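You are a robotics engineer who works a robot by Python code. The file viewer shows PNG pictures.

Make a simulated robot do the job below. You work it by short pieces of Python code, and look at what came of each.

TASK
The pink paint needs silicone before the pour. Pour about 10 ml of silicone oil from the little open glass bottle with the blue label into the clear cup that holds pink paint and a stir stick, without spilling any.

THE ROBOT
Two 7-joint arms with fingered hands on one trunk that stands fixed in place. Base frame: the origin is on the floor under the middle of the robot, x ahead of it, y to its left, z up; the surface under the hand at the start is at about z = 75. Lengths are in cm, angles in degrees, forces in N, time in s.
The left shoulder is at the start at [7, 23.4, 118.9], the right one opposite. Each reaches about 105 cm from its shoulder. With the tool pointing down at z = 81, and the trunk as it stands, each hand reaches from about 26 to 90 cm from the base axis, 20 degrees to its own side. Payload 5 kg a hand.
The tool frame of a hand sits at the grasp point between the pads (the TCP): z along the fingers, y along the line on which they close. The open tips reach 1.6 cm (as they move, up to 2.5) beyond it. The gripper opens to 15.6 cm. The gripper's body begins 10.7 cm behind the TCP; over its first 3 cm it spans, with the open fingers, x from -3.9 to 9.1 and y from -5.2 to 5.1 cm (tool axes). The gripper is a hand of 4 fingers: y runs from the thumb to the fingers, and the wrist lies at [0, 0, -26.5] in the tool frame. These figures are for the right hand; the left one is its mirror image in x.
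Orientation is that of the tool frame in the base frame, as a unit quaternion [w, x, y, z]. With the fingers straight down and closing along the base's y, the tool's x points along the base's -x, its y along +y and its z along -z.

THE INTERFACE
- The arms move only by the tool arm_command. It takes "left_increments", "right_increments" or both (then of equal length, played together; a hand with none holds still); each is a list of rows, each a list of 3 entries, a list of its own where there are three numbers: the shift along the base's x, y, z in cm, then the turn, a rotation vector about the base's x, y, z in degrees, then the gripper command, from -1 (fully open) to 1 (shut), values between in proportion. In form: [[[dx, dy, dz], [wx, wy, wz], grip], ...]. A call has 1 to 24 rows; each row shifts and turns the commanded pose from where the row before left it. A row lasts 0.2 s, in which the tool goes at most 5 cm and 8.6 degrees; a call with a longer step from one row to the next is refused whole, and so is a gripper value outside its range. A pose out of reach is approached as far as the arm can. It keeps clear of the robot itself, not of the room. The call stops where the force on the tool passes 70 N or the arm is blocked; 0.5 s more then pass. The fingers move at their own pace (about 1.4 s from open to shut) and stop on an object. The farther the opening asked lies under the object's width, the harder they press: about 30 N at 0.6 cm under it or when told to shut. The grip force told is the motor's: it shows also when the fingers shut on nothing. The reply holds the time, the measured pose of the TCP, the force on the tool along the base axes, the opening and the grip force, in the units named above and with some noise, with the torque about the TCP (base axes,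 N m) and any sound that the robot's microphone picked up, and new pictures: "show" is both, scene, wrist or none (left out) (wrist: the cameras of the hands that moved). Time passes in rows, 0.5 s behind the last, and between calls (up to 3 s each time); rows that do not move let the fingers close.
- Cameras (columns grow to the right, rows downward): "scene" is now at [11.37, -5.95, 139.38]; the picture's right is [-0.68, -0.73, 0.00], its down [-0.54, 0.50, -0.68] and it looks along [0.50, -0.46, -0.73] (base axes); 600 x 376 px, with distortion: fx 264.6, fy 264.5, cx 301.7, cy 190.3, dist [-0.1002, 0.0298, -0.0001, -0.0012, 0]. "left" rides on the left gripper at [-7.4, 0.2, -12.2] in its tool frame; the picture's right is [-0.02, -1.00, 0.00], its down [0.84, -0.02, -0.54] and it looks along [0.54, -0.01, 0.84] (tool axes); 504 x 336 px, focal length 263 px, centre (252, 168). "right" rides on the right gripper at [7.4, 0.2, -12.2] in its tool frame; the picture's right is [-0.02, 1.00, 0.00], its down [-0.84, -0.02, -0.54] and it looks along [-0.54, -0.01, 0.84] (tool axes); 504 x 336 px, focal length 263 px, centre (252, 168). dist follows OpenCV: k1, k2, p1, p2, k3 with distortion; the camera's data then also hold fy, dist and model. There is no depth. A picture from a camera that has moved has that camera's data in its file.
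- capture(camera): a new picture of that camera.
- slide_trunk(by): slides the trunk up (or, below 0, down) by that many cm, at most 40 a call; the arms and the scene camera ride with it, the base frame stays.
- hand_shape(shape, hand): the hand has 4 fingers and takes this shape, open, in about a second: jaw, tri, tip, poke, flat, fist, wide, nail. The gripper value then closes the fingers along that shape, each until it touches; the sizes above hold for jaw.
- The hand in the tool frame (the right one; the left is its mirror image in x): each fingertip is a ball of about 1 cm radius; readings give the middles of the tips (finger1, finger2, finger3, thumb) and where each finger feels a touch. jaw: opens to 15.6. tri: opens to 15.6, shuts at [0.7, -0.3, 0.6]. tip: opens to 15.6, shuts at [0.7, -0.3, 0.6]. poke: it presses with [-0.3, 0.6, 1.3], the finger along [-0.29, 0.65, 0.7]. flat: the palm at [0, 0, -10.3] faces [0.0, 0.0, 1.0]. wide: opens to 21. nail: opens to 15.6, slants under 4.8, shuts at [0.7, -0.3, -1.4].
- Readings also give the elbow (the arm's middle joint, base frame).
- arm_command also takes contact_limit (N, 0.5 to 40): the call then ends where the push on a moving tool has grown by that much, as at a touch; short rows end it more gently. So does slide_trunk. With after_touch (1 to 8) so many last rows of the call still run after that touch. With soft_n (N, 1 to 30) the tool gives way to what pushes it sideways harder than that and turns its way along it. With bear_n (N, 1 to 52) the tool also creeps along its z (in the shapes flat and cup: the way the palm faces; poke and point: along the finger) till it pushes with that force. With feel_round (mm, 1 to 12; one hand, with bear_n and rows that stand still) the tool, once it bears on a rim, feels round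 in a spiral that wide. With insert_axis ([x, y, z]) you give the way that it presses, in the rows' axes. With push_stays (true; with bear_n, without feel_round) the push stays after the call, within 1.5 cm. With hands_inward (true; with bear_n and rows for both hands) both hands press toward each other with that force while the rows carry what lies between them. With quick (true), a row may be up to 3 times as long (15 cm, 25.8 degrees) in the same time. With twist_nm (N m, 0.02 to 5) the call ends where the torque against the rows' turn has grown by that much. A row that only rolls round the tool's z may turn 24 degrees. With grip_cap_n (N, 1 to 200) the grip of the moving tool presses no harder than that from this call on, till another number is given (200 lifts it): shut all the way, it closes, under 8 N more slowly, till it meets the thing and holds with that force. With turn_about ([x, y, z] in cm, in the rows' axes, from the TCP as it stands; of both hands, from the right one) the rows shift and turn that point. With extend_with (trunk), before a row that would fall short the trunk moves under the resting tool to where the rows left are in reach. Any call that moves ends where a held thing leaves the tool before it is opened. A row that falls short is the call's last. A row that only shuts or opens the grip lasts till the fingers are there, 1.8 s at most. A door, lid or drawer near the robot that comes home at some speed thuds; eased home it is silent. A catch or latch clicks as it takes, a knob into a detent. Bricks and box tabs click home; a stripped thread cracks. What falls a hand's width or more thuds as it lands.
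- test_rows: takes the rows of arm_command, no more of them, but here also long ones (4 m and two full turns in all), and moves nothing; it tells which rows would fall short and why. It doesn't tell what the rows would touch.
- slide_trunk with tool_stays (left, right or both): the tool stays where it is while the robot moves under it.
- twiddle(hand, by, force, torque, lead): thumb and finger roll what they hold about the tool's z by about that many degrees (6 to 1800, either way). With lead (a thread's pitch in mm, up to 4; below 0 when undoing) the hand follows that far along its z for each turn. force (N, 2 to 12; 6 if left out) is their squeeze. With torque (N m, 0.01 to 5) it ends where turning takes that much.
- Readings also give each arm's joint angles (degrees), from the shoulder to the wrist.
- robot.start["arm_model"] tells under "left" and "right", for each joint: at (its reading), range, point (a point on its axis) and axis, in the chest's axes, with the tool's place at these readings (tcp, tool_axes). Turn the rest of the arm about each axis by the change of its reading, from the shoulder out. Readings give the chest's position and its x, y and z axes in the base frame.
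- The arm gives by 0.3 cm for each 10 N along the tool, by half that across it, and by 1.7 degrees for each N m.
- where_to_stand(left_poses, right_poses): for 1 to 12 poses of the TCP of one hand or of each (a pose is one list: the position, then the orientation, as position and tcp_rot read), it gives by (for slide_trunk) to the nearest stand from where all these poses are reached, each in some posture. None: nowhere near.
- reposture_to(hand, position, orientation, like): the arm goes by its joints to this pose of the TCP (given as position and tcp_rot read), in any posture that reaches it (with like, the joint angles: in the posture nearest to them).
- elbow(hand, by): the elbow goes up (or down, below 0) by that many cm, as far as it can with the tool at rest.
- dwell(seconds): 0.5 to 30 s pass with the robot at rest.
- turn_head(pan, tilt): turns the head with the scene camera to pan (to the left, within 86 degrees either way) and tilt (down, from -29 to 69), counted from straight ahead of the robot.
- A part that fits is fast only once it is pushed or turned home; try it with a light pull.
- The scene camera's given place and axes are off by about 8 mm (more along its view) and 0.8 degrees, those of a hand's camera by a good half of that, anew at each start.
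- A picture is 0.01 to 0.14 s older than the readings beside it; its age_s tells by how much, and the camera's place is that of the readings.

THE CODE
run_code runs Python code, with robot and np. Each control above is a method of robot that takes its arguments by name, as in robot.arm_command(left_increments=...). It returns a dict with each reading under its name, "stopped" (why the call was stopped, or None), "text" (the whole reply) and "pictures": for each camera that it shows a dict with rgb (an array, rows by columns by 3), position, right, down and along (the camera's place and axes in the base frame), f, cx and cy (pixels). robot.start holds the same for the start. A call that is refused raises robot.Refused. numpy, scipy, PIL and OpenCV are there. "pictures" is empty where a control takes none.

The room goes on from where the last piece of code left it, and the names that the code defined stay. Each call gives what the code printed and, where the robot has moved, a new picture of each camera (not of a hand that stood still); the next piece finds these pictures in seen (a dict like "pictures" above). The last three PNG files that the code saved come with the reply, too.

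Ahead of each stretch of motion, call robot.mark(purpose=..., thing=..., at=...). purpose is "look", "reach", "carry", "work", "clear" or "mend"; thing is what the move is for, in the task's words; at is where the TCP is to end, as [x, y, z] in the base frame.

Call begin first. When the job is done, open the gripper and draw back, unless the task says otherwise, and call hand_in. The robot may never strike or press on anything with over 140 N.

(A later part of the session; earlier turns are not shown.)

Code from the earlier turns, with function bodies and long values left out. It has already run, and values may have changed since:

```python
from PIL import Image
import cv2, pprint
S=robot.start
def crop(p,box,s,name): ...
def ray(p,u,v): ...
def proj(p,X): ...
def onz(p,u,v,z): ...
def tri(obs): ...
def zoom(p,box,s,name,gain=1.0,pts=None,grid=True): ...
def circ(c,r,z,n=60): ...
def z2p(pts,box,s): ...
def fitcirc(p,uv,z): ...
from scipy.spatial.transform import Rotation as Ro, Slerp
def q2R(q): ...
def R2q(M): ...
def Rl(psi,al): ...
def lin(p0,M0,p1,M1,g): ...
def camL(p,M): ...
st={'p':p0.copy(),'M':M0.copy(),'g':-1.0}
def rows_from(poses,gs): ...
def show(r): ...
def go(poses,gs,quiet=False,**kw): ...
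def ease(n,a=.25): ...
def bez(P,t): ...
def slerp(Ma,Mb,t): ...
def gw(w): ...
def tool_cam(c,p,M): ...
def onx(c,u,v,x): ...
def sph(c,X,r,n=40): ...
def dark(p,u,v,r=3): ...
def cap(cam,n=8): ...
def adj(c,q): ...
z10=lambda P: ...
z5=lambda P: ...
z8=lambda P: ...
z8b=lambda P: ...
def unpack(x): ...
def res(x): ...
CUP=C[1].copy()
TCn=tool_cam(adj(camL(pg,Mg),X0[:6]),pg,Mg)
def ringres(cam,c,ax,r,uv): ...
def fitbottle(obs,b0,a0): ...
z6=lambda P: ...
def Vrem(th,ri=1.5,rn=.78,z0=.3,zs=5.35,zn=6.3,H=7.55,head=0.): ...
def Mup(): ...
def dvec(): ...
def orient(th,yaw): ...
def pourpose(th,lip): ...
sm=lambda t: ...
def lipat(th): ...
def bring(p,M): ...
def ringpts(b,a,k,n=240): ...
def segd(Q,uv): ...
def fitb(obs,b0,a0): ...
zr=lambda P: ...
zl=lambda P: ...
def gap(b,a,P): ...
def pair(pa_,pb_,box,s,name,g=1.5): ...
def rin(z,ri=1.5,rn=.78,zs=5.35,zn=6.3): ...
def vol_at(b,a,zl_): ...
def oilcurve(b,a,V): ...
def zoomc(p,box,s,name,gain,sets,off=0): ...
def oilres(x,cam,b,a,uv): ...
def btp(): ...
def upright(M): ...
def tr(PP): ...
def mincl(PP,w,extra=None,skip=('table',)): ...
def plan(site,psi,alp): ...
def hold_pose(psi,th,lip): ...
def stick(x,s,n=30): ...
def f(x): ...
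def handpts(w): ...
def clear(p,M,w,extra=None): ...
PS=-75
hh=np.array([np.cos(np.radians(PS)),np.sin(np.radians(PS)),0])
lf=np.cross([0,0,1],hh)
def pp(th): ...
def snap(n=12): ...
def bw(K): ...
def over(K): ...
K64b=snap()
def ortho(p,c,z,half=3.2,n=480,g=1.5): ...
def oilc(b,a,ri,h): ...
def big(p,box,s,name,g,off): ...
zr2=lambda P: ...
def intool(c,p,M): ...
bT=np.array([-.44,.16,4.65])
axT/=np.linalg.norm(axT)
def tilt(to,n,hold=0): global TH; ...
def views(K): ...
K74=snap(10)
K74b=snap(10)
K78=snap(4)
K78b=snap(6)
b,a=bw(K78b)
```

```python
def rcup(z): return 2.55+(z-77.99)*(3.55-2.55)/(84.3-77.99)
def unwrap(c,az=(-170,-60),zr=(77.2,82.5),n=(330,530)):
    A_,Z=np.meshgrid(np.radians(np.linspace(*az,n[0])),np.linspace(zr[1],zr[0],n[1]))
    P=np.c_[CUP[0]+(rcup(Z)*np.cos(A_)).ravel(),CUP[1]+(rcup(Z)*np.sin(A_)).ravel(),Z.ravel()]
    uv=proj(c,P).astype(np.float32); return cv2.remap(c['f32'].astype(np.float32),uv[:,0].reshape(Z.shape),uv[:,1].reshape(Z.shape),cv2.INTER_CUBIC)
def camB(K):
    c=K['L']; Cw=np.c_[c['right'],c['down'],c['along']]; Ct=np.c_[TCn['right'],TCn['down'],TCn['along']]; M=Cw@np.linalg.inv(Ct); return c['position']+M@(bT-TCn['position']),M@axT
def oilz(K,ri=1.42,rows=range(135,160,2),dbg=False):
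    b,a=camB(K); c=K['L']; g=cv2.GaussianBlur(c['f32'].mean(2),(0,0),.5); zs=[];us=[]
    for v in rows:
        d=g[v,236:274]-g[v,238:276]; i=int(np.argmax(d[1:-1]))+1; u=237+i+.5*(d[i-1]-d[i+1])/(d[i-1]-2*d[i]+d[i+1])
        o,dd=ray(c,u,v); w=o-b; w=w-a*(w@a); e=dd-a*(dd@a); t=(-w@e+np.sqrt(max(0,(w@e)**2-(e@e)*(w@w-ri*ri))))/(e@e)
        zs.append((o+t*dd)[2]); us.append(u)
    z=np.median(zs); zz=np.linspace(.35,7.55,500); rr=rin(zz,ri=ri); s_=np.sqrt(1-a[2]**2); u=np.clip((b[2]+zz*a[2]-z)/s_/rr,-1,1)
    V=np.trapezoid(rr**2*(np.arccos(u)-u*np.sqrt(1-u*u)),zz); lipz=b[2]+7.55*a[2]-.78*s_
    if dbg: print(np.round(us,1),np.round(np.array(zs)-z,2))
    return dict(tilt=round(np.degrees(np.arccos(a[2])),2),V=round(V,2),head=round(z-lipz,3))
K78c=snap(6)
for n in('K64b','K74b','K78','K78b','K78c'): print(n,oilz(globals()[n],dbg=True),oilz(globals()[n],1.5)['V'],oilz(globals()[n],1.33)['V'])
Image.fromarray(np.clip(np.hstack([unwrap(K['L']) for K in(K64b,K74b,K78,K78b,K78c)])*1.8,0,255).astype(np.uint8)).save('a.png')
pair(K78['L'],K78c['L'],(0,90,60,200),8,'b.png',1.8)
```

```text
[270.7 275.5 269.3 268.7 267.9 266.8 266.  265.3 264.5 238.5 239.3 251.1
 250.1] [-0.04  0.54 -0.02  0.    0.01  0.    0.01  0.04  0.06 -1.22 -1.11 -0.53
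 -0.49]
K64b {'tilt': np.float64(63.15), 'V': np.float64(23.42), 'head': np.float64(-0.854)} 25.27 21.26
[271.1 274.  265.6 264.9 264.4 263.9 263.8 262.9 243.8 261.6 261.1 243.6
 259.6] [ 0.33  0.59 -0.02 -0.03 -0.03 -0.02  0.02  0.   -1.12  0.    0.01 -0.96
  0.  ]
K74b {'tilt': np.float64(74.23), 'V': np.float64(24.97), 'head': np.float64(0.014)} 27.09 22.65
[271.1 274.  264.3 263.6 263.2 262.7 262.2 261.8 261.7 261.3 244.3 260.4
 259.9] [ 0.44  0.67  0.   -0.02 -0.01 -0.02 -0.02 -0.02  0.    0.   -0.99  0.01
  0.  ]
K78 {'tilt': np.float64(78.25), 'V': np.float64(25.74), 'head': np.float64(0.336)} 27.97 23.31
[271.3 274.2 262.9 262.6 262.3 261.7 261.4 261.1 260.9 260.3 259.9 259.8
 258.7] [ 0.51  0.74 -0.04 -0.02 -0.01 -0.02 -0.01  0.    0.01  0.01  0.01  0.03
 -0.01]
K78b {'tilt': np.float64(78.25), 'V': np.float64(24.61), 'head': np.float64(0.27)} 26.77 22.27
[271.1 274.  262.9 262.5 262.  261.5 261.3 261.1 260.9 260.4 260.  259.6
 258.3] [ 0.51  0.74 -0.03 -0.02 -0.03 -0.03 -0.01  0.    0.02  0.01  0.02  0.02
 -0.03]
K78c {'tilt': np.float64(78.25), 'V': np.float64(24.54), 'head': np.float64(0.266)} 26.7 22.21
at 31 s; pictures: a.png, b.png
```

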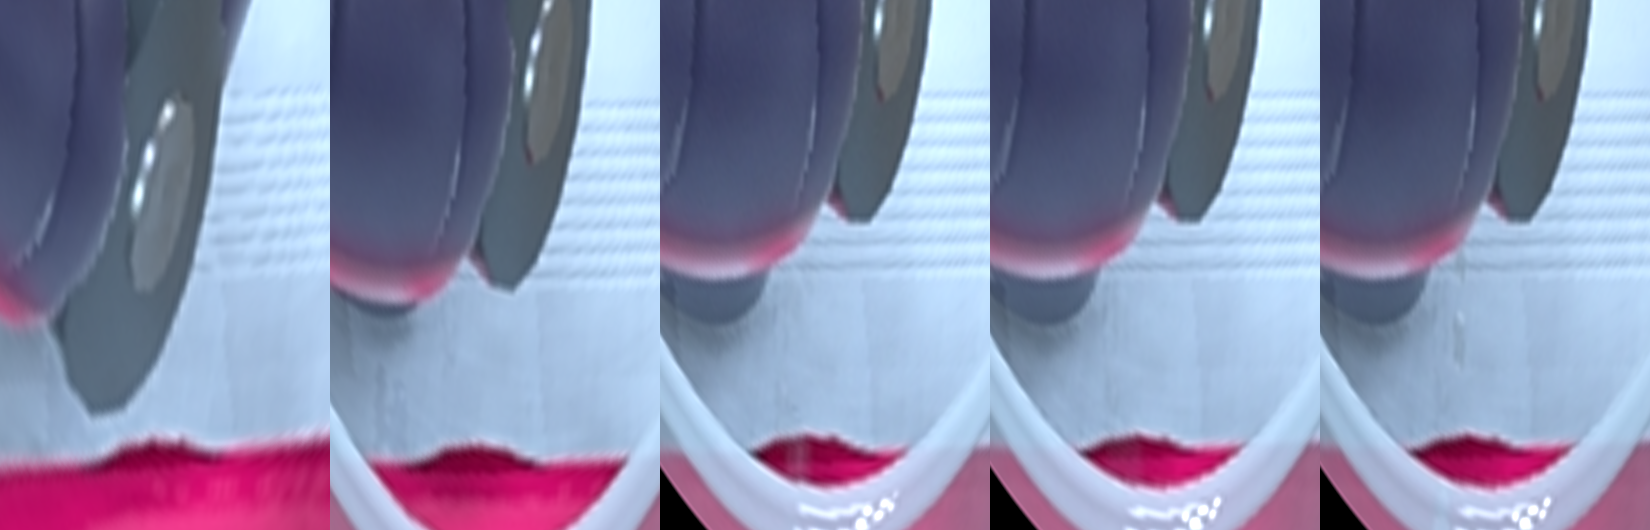

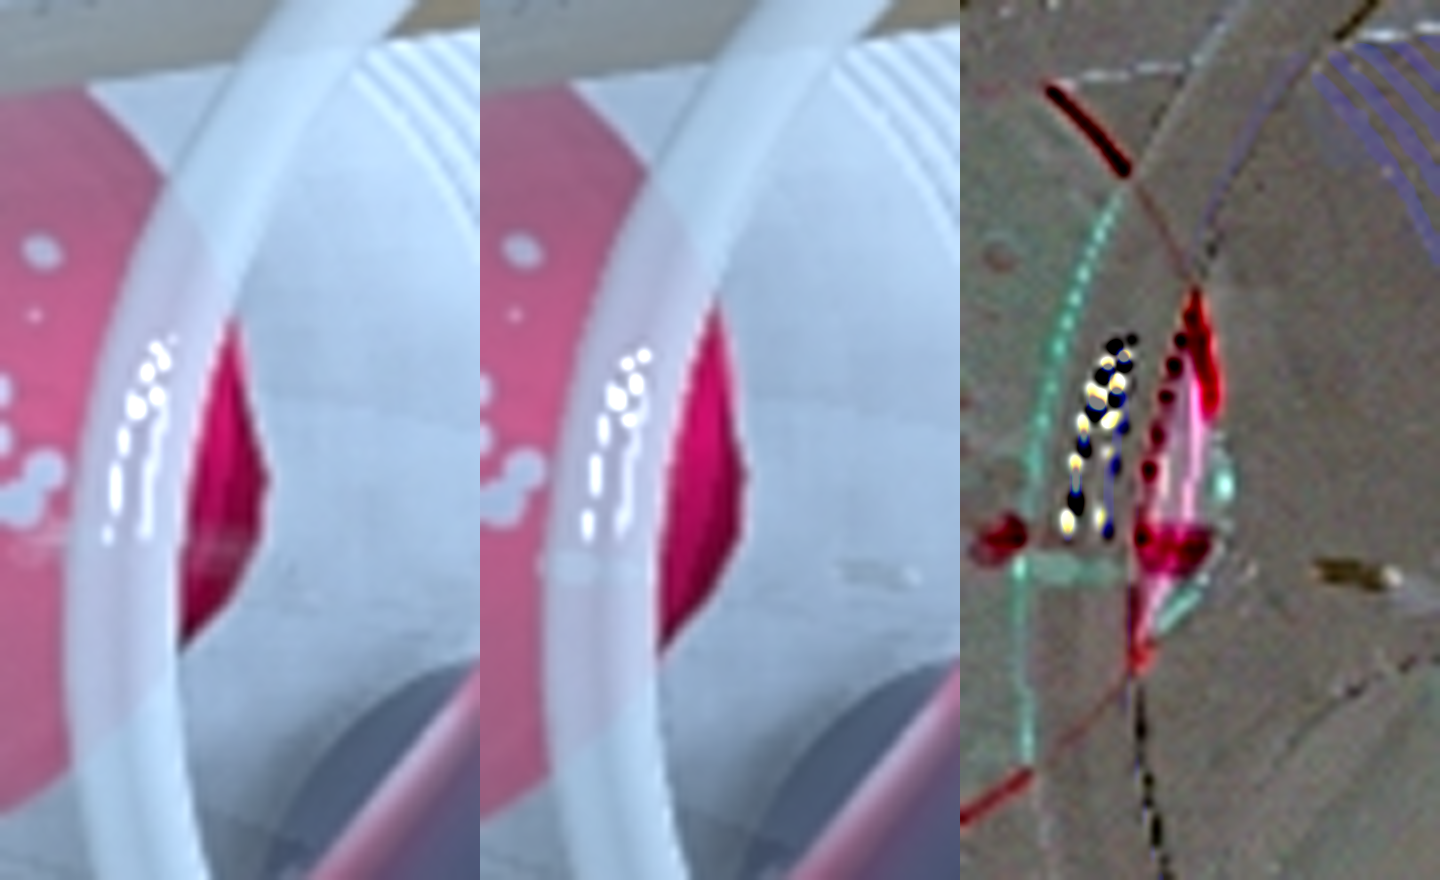

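```python
def cupgauge(K,dbg=False):
    U=unwrap(K['L'],az=(-92,-80),zr=(77.4,82.2),n=(30,481)); z=np.linspace(82.2,77.4,481)
    red=(U[...,0]-U[...,1]).mean(1); lum=U.mean((1,2))
    from scipy.ndimage import gaussian_filter1d as gf
    d=gf(red,2,order=1); m=(z<79.2); i=np.argmax(d*m); w=np.clip(d[i-8:i+9]-d[i]*.4,0,None); ze=(w*z[i-8:i+9]).sum()/w.sum()
    hp=lum-gf(lum,12); k=(z>80.0)&(z<81.3); ph=np.angle((hp[k]*np.hanning(k.sum())*np.exp(-2j*np.pi*(z[k]-80.65)/PER)).sum())
    return round(ze,3),round(-ph/2/np.pi*PER,3)
PER=.215
for n in('K64b','K74b','K78','K78c'): print(n,cupgauge(globals()[n]))
robot.mark(purpose='work',thing='pour silicone oil into the cup of pink paint',at=list(map(float,pp(84)[0])))
r=tilt(84,8,6)
K84=snap(3); views(K84); print(oilz(K84,dbg=True),cupgauge(K84))
```

```text
K64b (np.float64(78.013), np.float64(0.078))
K74b (np.float64(77.882), np.float64(-0.031))
K78 (np.float64(78.029), np.float64(0.053))
K78c (np.float64(78.073), np.float64(0.05))
t: 33.6
left_position: [56.73, -37.17, 90.47]
left_tcp_rot: [0.068, -0.074, 0.726, -0.68]
left_ft_force: [0.3, -1.2, -0.1]
left_mean force: [-0.09, 0.02, -0.89]
left_ft_torque: [0.02, -0.01, -0.01]
left_width: 0.0
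left_grip_force: 11.5
left_shape: jaw
left_fingertips: [[-2.25, 0.72, 0.59], [2.17, 0.58, 0.61], [2.25, -0.68, 0.57], [-2.23, -0.45, 0.6]]
left_joint angles: [28.7, 2.4, -56.9, 74.7, -72.4, 25.9, -83.5]
left_elbow: [25.5, 22.14, 88.61]
left joints allow a turn about the tool's z of: [90.0, -360.0]
trunk travel left (down, up): [-57.5, 36.5]
chest position: [0.04, 0.01, 118.88]
[271.3 274.2 257.1 256.8 256.6 256.4 256.3 256.1 255.8 255.6 255.7 255.6
 255.2] [ 0.92  1.08  0.01 -0.   -0.   -0.01  0.   -0.   -0.01 -0.01  0.01  0.01
  0.  ]
{'tilt': np.float64(84.02), 'V': np.float64(21.3), 'head': np.float64(0.484)} (np.float64(77.882), np.float64(0.01))
at 34 s; pictures: scene, left, a.png, b.png, c.png
```

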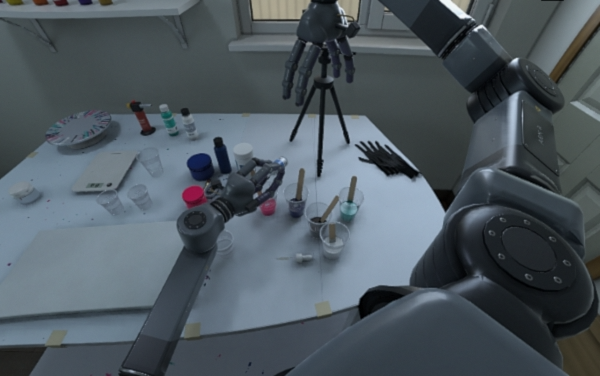

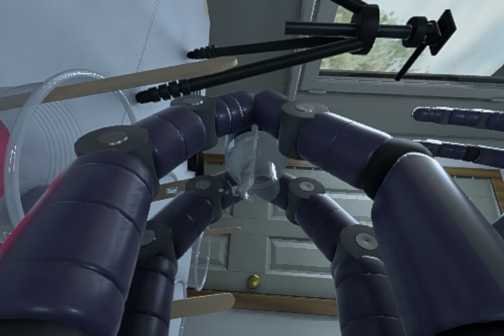

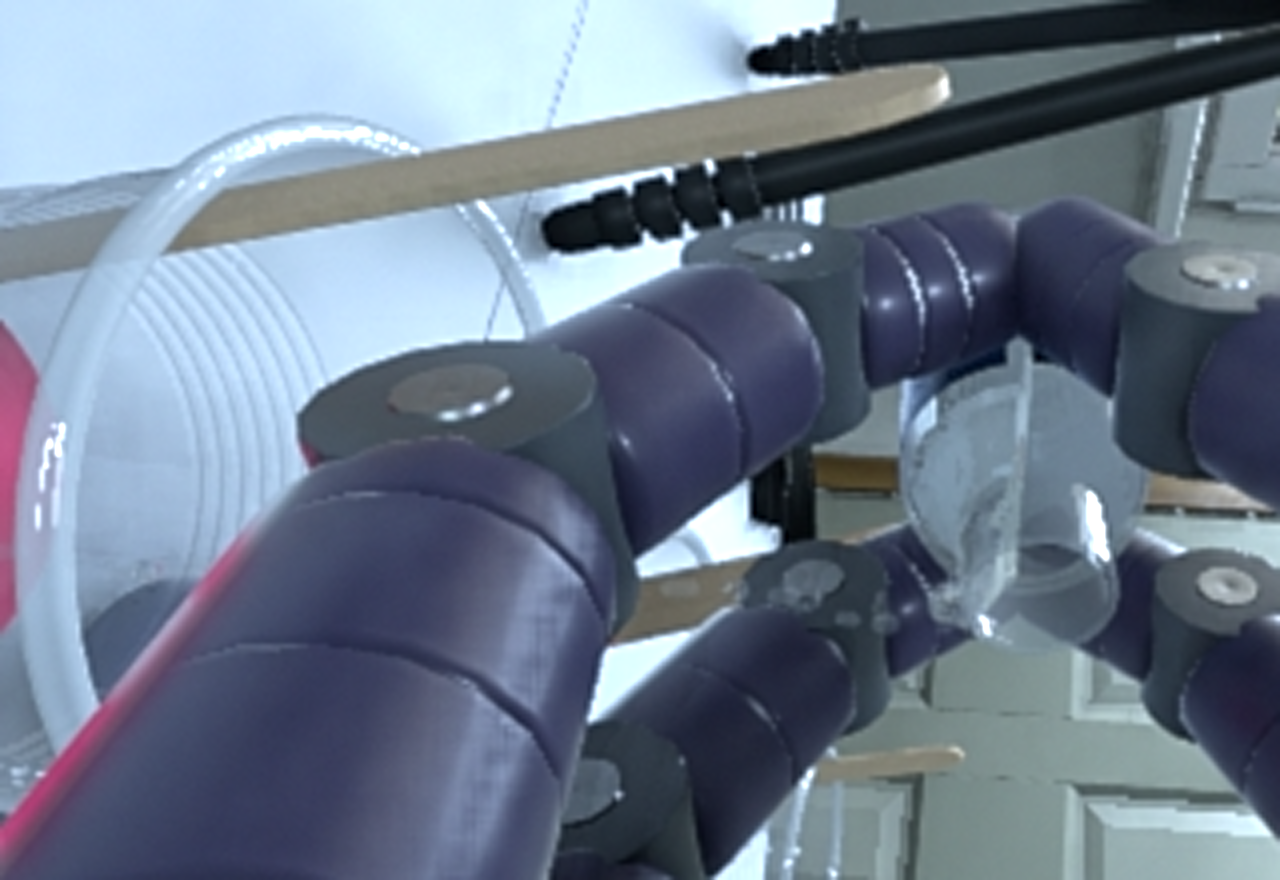

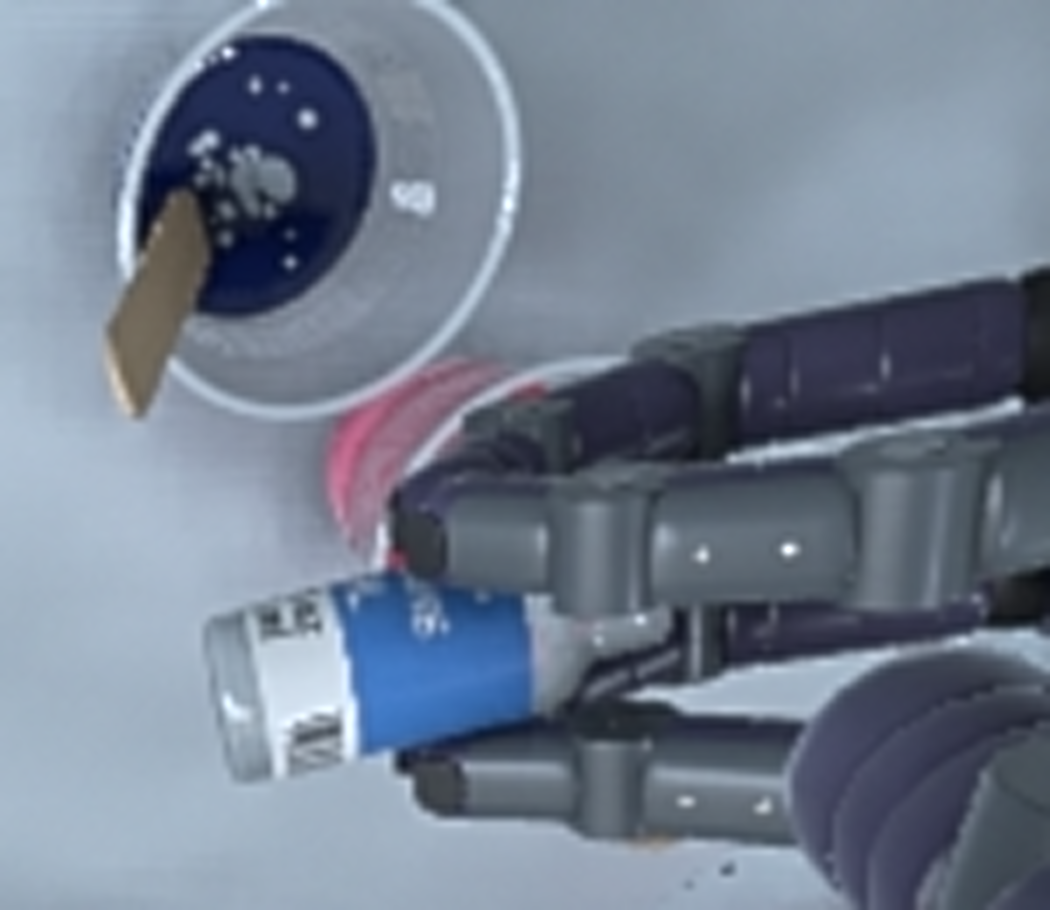

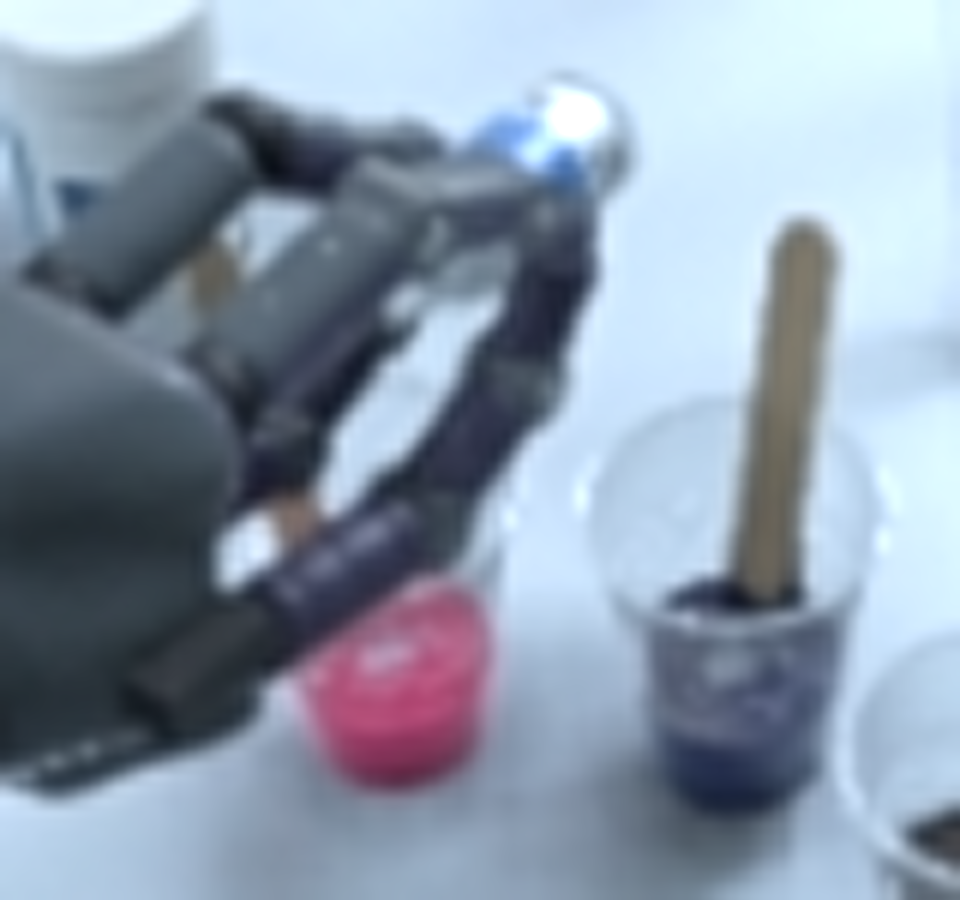

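```python
K84b=snap(6); print(oilz(K84b,dbg=True),oilz(K84b,1.5),oilz(K84b,1.33))
def uw(K): return unwrap(K['L'],az=(-170,-60),zr=(77.2,82.5))
Image.fromarray(np.clip(np.hstack([uw(K) for K in(K74b,K78c,K84,K84b)])*1.8,0,255).astype(np.uint8)).save('a.png')
pair(K84['L'],K84b['L'],(0,100,60,215),8,'b.png',1.8)
pair(K74b['S'],K84b['S'],(252,190,284,222),18,'c.png',1.6)
```

```text
[271.4 274.2 256.4 256.1 255.7 255.5 255.3 255.5 255.2 254.9 254.8 254.5
 254.5] [ 0.97  1.13  0.01  0.   -0.01 -0.02 -0.02  0.01  0.   -0.   -0.   -0.01
  0.  ]
{'tilt': np.float64(84.02), 'V': np.float64(20.42), 'head': np.float64(0.435)} {'tilt': np.float64(84.02), 'V': np.float64(22.47), 'head': np.float64(0.431)} {'tilt': np.float64(84.02), 'V': np.float64(18.23), 'head': np.float64(0.44)}
at 35 s; pictures: a.png, b.png, c.png
```

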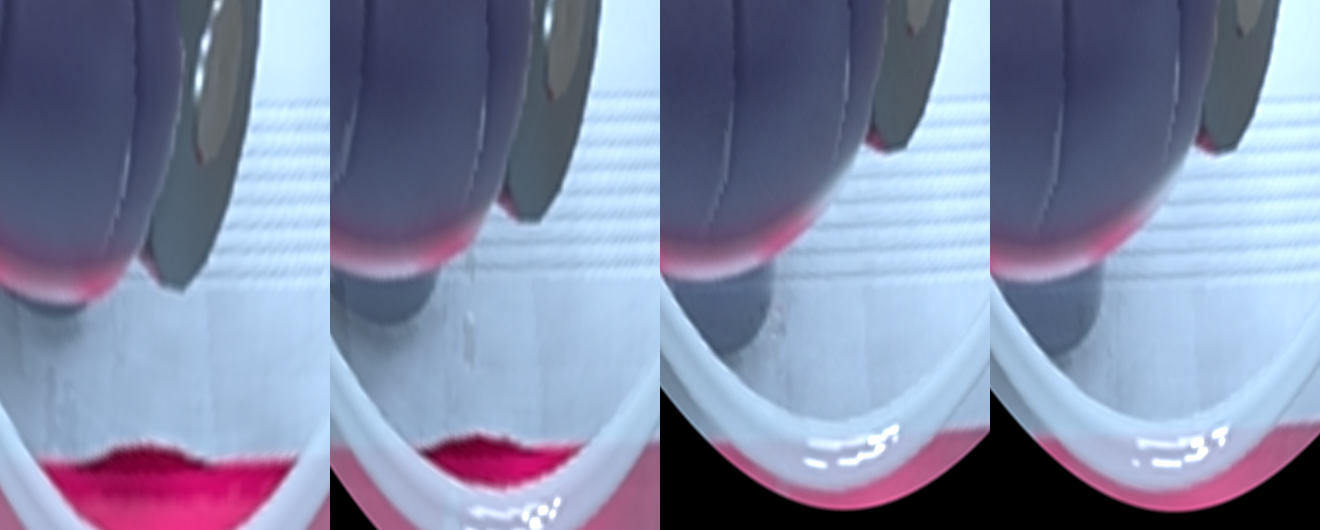

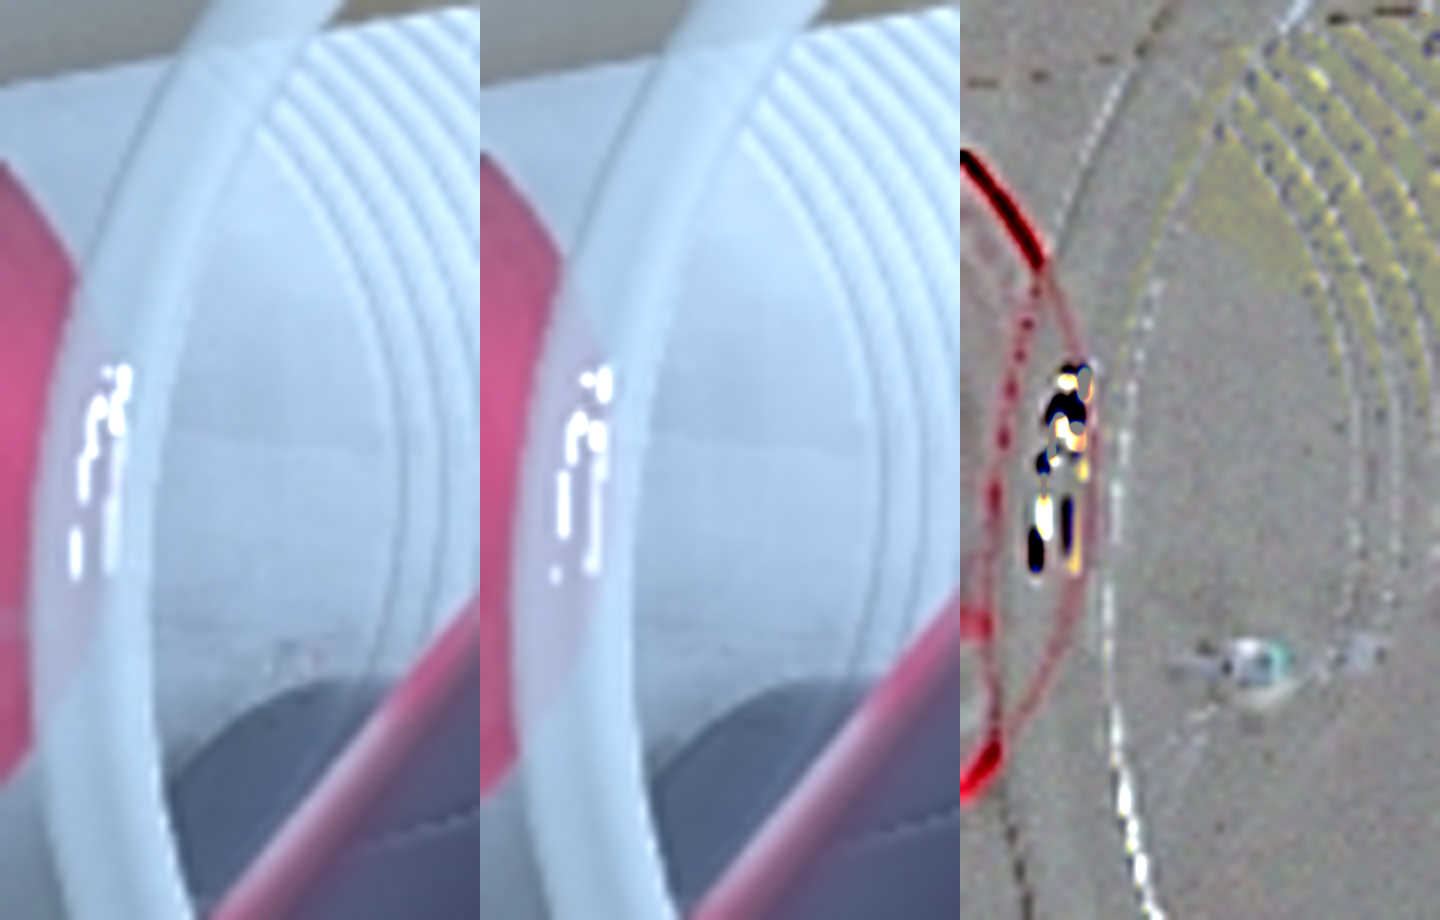

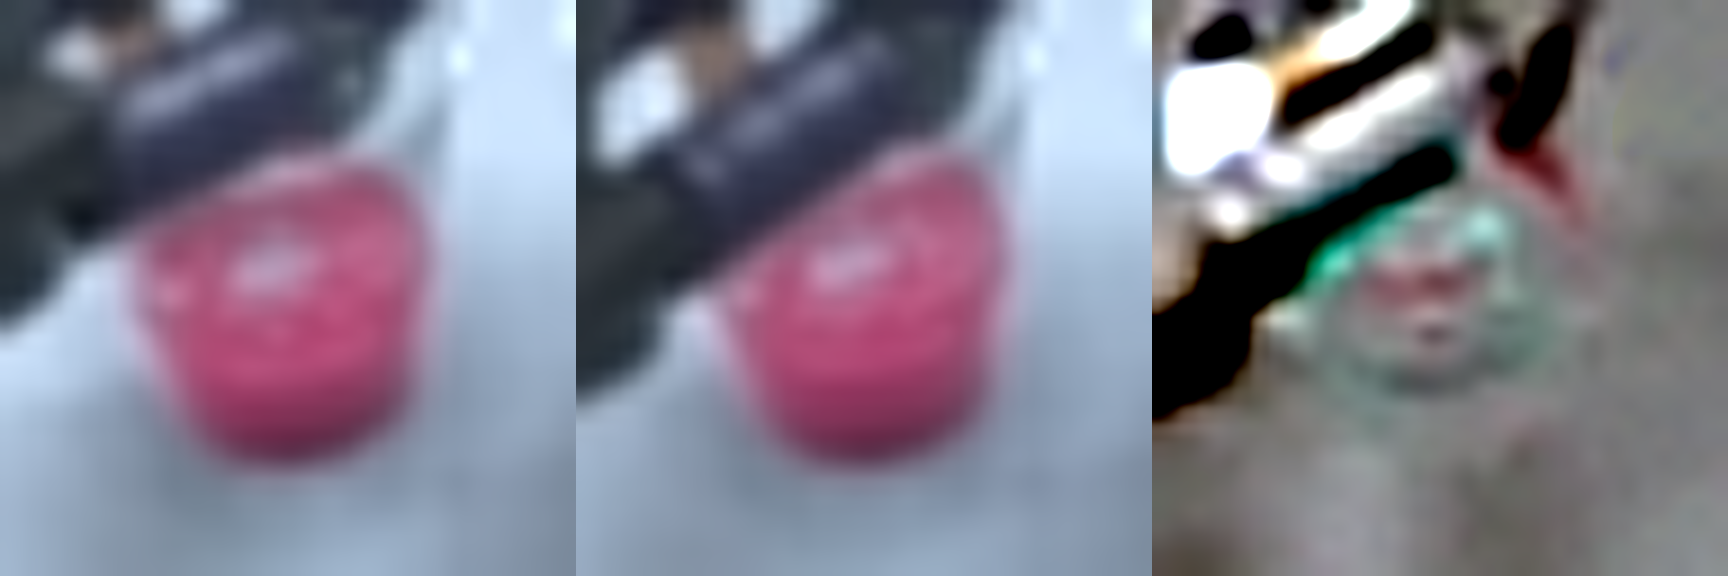

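```python
from scipy.ndimage import gaussian_filter1d as gf
def edgez(K,az):
    U=unwrap(K['L'],az=az,zr=(77.4,82.2),n=(20,481)); z=np.linspace(82.2,77.4,481)
    red=(U[...,0]-U[...,1]).mean(1); d=gf(red,2,order=1); i=np.argmax(d*((z<79.2)&(z>77.7))); w=np.clip(d[i-8:i+9]-d[i]*.4,0,None); return (w*z[i-8:i+9]).sum()/w.sum()
def ribs(K,az):
    U=unwrap(K['L'],az=az,zr=(79.2,82.2),n=(20,301)); z=np.linspace(82.2,79.2,301); lum=U[...,0].mean(1); hp=gf(lum,1.5)-gf(lum,10)
    from scipy.signal import find_peaks
    i,_=find_peaks(-hp,prominence=1.5); return z[i][(z[i]<81.65)&(z[i]>79.55)]
for n in('K64b','K74b','K78','K78c','K84','K84b'):
    K=globals()[n]; print(n,[round(edgez(K,az),3) for az in((-68,-62),(-74,-68),(-86,-80))],ribs(K,(-68,-62)))
```

```text
K64b [np.float64(78.083), np.float64(78.069), np.float64(78.028)] [81.63 81.39 81.15 80.91 80.67 80.45 80.21 79.96 79.72]
K74b [np.float64(77.929), np.float64(77.957), np.float64(77.888)] [81.47 81.23 81.   80.75 80.51 80.27 80.03 79.79 79.57]
K78 [np.float64(77.99), np.float64(77.725), np.float64(78.012)] [81.57 81.33 81.09 80.85 80.61 80.36 80.12 79.89 79.67]
K78c [np.float64(78.028), np.float64(77.731), np.float64(78.11)] [81.57 81.33 81.08 80.84 80.6  80.36 80.12 79.88 79.67]
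K84 [np.float64(78.219), np.float64(78.199), np.float64(77.991)] [81.53 81.29 81.05 80.8  80.56 80.32 80.08 79.84 79.64]
K84b [np.float64(78.265), np.float64(78.25), np.float64(77.988)] [81.52 81.28 81.04 80.79 80.55 80.31 80.07 79.83 79.62]
at 35 s; pictures: none, as the robot has not moved
```

```python
def gauge(K):
    rb=ribs(K,(-68,-62)); ref=np.mean(rb-0.2405*np.round((rb-80.57)/0.2405)); e=[edgez(K,az)-ref for az in((-68,-62),(-73,-68))]
    return np.round(e,3),round(ref,3),oilz(K)
robot.mark(purpose='work',thing='pour silicone oil into the cup of pink paint',at=list(map(float,pp(85.3)[0])))
r=tilt(85.3,4,11)
K85=snap(4); print(gauge(K84b),gauge(K85),sep='\n')
Image.fromarray(np.clip(np.hstack([uw(K) for K in(K78,K84b,K85)])*1.8,0,255).astype(np.uint8)).save('a.png')
```

```text
t: 38.4
left_position: [56.83, -37.29, 90.5]
left_tcp_rot: [0.068, -0.074, 0.718, -0.689]
left_ft_force: [-0.1, 0.3, -0.9]
left_mean force: [-0.05, 0.09, -0.68]
left_ft_torque: [-0.01, -0.02, 0.04]
left_width: 0.0
left_grip_force: 11.6
left_shape: jaw
left_fingertips: [[-2.25, 0.72, 0.59], [2.17, 0.58, 0.61], [2.25, -0.68, 0.57], [-2.23, -0.45, 0.6]]
left_joint angles: [27.3, 1.2, -55.6, 74.0, -71.0, 26.7, -86.6]
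left_elbow: [25.01, 21.51, 88.37]
left joints allow a turn about the tool's z of: [80.0, -360.0]
the left forearm leant on something, up to 5 N
trunk travel left (down, up): [-57.5, 36.5]
chest position: [0.02, 0.02, 118.88]
(array([-2.29, -2.3 ]), np.float64(80.557), {'tilt': np.float64(84.02), 'V': np.float64(20.42), 'head': np.float64(0.435)})
(array([-2.14, -2.19]), np.float64(80.614), {'tilt': np.float64(85.34), 'V': np.float64(18.69), 'head': np.float64(0.432)})
at 38 s; pictures: scene, a.png
```

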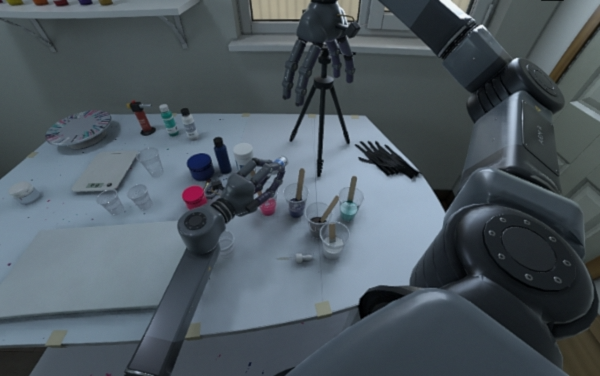

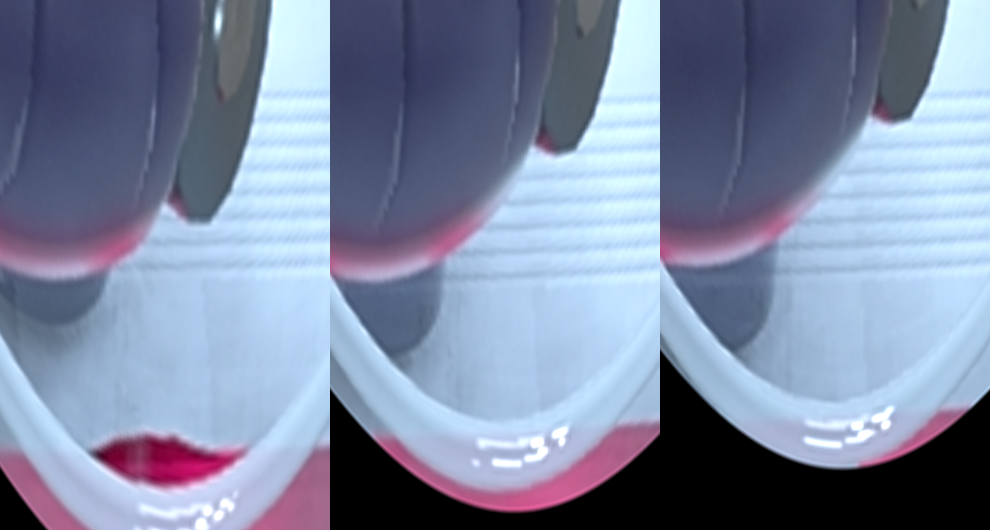

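```python
AM=S['arm_model']['left']
def fk(q,chest):
    T=np.eye(3);t=np.zeros(3);P=[];Ax=[]
    for i in range(7):
        pt=T@np.array(AM['point'][i])+t; ax=T@np.array(AM['axis'][i]); P.append(pt+chest);Ax.append(ax)
        Rj=Ro.from_rotvec(ax/np.linalg.norm(ax)*np.radians(q[i]-AM['at'][i])).as_matrix(); T=Rj@T; t=Rj@(t-pt)+pt
    return np.array(P),np.array(Ax),T@np.array(AM['tcp'])+t+chest
P,Ax,tc=fk(r['left_joint angles'],np.array(r['chest position'])); print(P,Ax,tc,sep='\n')
K85b=snap(6); print(gauge(K85b))
s_=K85b['S']; print([onz(s_,u,v,75.1) for u,v in[(0,352),(100,343),(200,336),(300,316)]],[onz(s_,u,v,76.4) for u,v in[(192,302),(0,312),(203,220)]])
zoom(s_,(80,170,300,376),5,'a.png',1.8)
pair(K74b['S'],s_,(190,215,250,275),9,'b.png',1.6)
```

```text
[[  7.    15.75 118.89]
 [  6.99  23.41 118.89]
 [ 11.83  23.62 109.52]
 [ 24.78  21.43  88.47]
 [ 34.11  11.6   85.31]
 [ 51.51 -11.37  91.78]
 [ 52.6  -16.75  91.56]]
[[ 0.   -1.    0.  ]
 [ 0.89  0.    0.46]
 [-0.46 -0.02  0.89]
 [-0.73 -0.57 -0.39]
 [-0.62  0.79  0.01]
 [ 0.05  0.05 -1.  ]
 [-0.2   0.98  0.04]]
[ 56.74 -37.28  90.73]
(array([-2.14, -2.19]), np.float64(80.614), {'tilt': np.float64(85.34), 'V': np.float64(18.7), 'head': np.float64(0.433)})
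[array([65.71, 36.12, 75.1 ]), array([52.45, 18.9 , 75.1 ]), array([38.65,  0.62, 75.1 ]), array([ 26.77, -19.19,  75.1 ])] [array([46.22, -1.88, 76.4 ]), array([75.4 , 34.93, 76.4 ]), array([ 66.49, -16.18,  76.4 ])]
at 38 s; pictures: a.png, b.png
```

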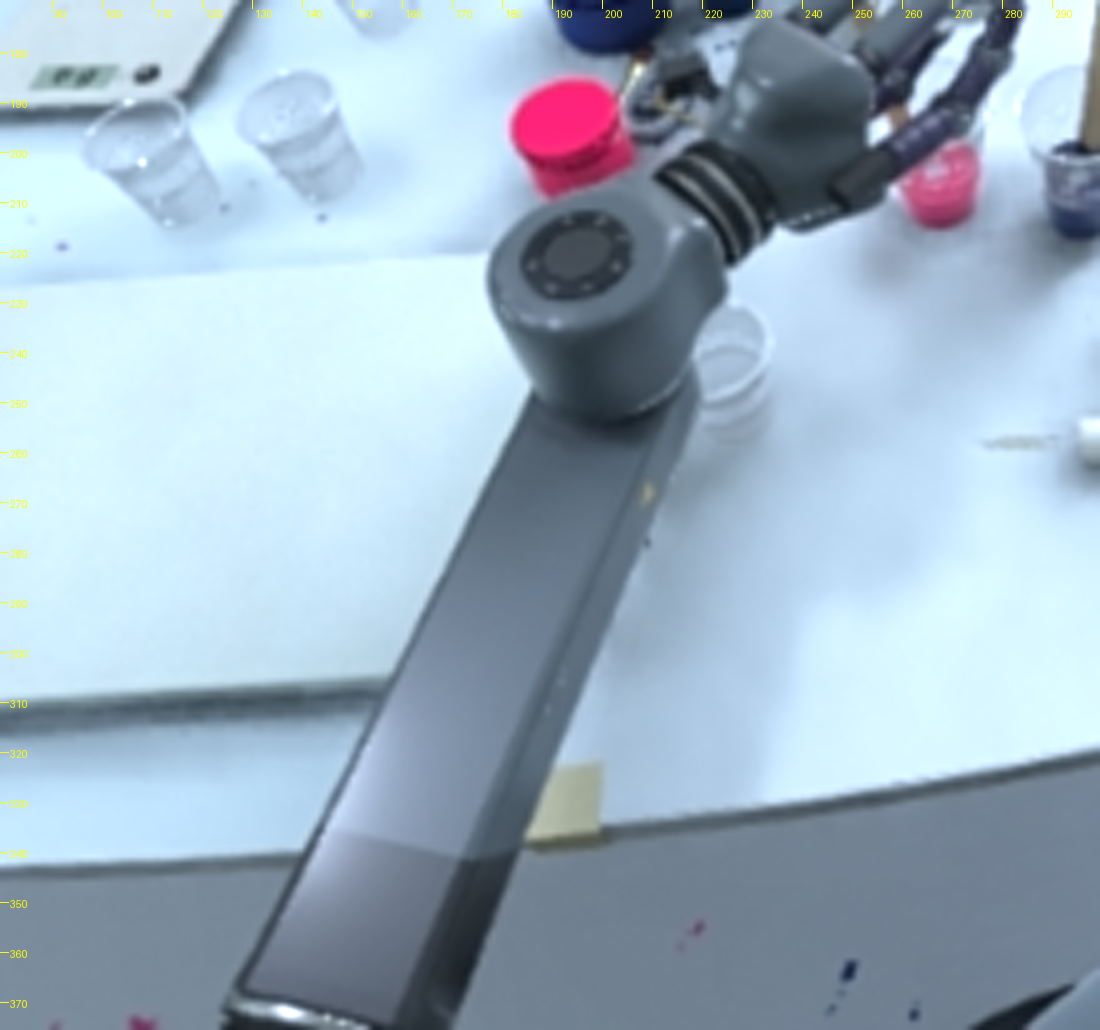

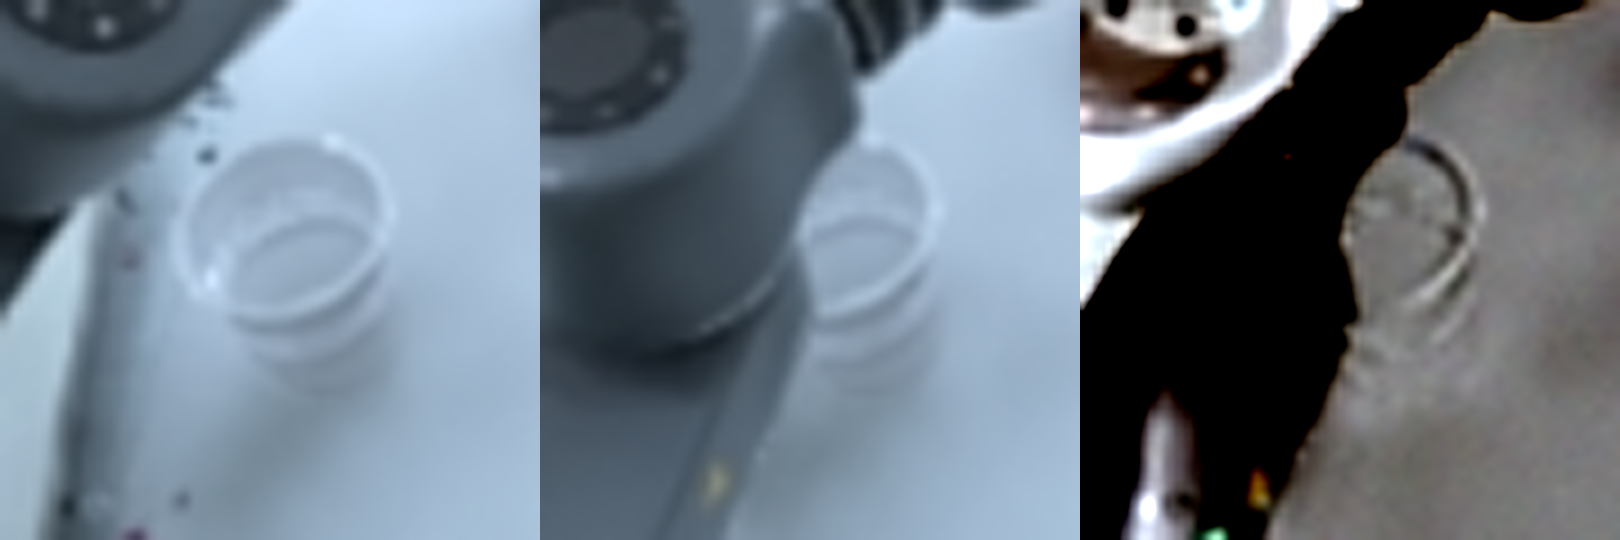

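```python
def edgeS(K,az):
    U=unwrap(K['S'],az=az,zr=(76.8,79.6),n=(12,281)); z=np.linspace(79.6,76.8,281); red=((U[...,0]-U[...,1])/(U.sum(2))).mean(1)
    lo=red[:15].mean(); hi=red[-60:].mean(); return round(z[np.argmax(red>(lo+hi)/2)],2)
for n in('K64b','K74b','K78c','K84','K84b','K85','K85b'):
    K=globals()[n]; print(n,[edgeS(K,az) for az in((-105,-95),(-95,-85),(-85,-75),(-75,-65))],K['S']['position'])
ims=[unwrap(K['S'],az=(-130,-30),zr=(76.5,80),n=(300,350)) for K in(K64b,K74b,K78c,K84b,K85b)]
Image.fromarray(np.clip(np.hstack(ims)*1.6,0,255).astype(np.uint8)).save('a.png')
ims=[unwrap(K['L'],az=(-130,-50),zr=(77.4,80.4),n=(320,600)) for K in(K64b,K74b,K78,K84b,K85b)]
Image.fromarray(np.clip(np.hstack(ims)*1.7,0,255).astype(np.uint8)).save('b.png')
zoomc(K85b['L'],(140,115,295,215),7,'c.png',2.5,[],25)
```

```text
K64b [np.float64(78.06), np.float64(77.97), np.float64(77.9), np.float64(77.81)] [ 11.68  -5.98 139.46]
K74b [np.float64(78.06), np.float64(77.97), np.float64(77.92), np.float64(77.84)] [ 11.68  -5.98 139.46]
K78c [np.float64(78.16), np.float64(78.03), np.float64(77.97), np.float64(77.87)] [ 11.68  -5.98 139.46]
K84 [np.float64(78.23), np.float64(78.15), np.float64(78.1), np.float64(78.02)] [ 11.68  -5.98 139.46]
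K84b [np.float64(78.25), np.float64(78.21), np.float64(78.16), np.float64(78.06)] [ 11.68  -5.98 139.46]
K85 [np.float64(78.34), np.float64(78.27), np.float64(78.2), np.float64(78.09)] [ 11.66  -5.96 139.47]
K85b [np.float64(78.34), np.float64(78.27), np.float64(78.21), np.float64(78.08)] [ 11.66  -5.96 139.47]
at 38 s; pictures: a.png, b.png, c.png
```

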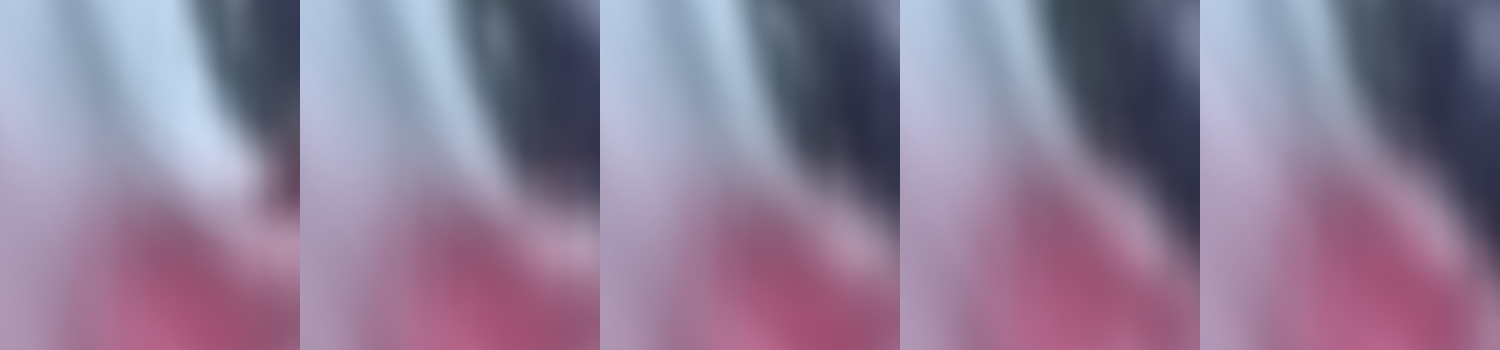

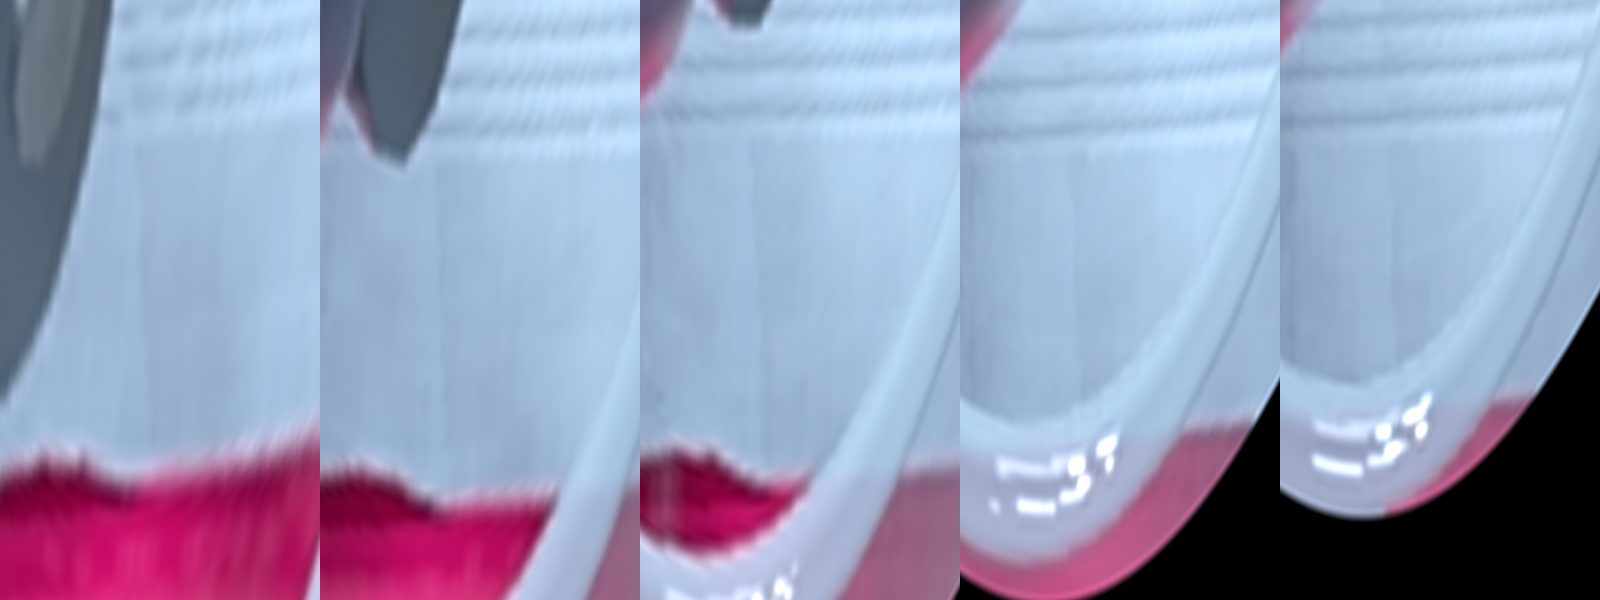

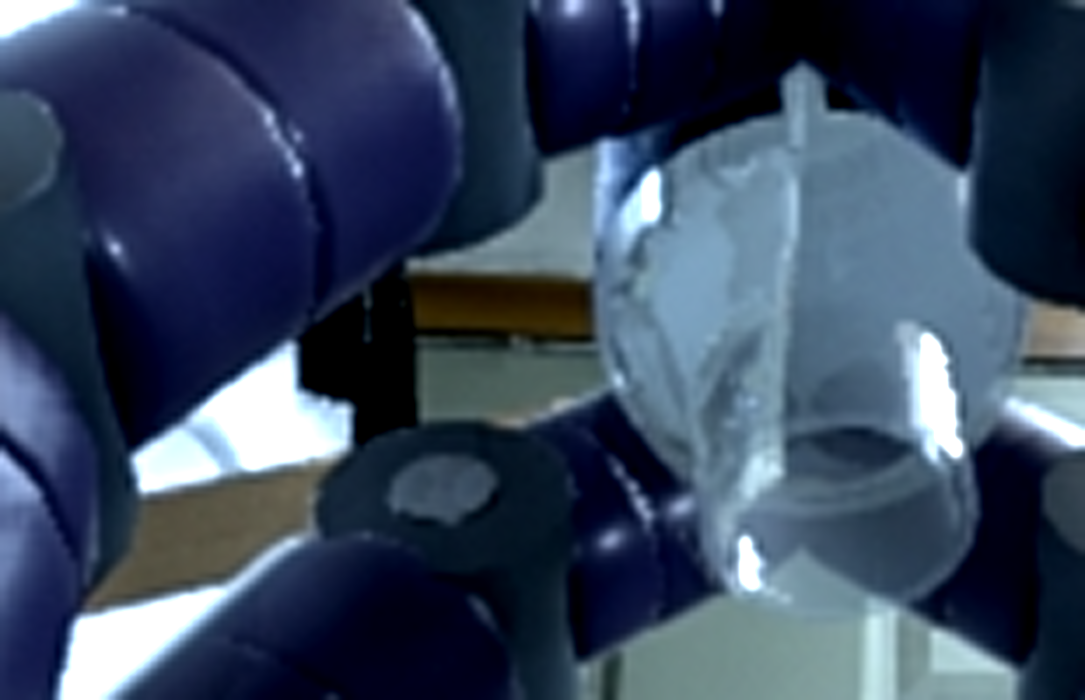

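```python
LIFT=1.5
def pp(th): return hold_pose(PS,th,np.r_[CUP,90.0+LIFT+max(0,75-th)*.04]+.5*hh-1.1*lf)
pa,Ma=st['p'].copy(),st['M'].copy(); pe,Me=pp(86.5)
poses=[(pa+(pe-pa)*t,slerp(Ma,Me,t**2)) for t in ease(6,.4)]; poses+=[poses[-1]]*11
robot.mark(purpose='work',thing='pour silicone oil into the cup of pink paint',at=list(map(float,pe)))
r=go(poses,1); TH=86.5
K86=snap(6); print(oilz(K86),oilz(K86,1.5),oilz(K85b,1.5),[edgeS(K86,az) for az in((-105,-95),(-95,-85),(-85,-75),(-75,-65))])
views(K86)
```

```text
t: 41.9
left_position: [56.78, -37.32, 92.14]
left_tcp_rot: [0.07, -0.071, 0.711, -0.696]
left_ft_force: [-0.9, 0.7, -0.7]
left_mean force: [-0.03, -0.19, -0.54]
left_ft_torque: [0.0, 0.0, -0.02]
left_width: 0.0
left_grip_force: 11.9
left_shape: jaw
left_fingertips: [[-2.25, 0.72, 0.59], [2.17, 0.58, 0.61], [2.25, -0.68, 0.57], [-2.23, -0.45, 0.6]]
left_joint angles: [27.4, 1.3, -55.3, 75.2, -70.9, 26.5, -86.3]
left_elbow: [25.08, 21.4, 88.34]
left joints allow a turn about the tool's z of: [80.0, -360.0]
trunk travel left (down, up): [-57.5, 36.5]
chest position: [0.04, 0.01, 118.88]
{'tilt': np.float64(86.52), 'V': np.float64(17.93), 'head': np.float64(0.472)} {'tilt': np.float64(86.52), 'V': np.float64(19.91), 'head': np.float64(0.472)} {'tilt': np.float64(85.34), 'V': np.float64(20.7), 'head': np.float64(0.43)} [np.float64(78.46), np.float64(78.33), np.float64(78.23), np.float64(78.14)]
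at 42 s; pictures: scene, left, a.png, b.png, c.png
```

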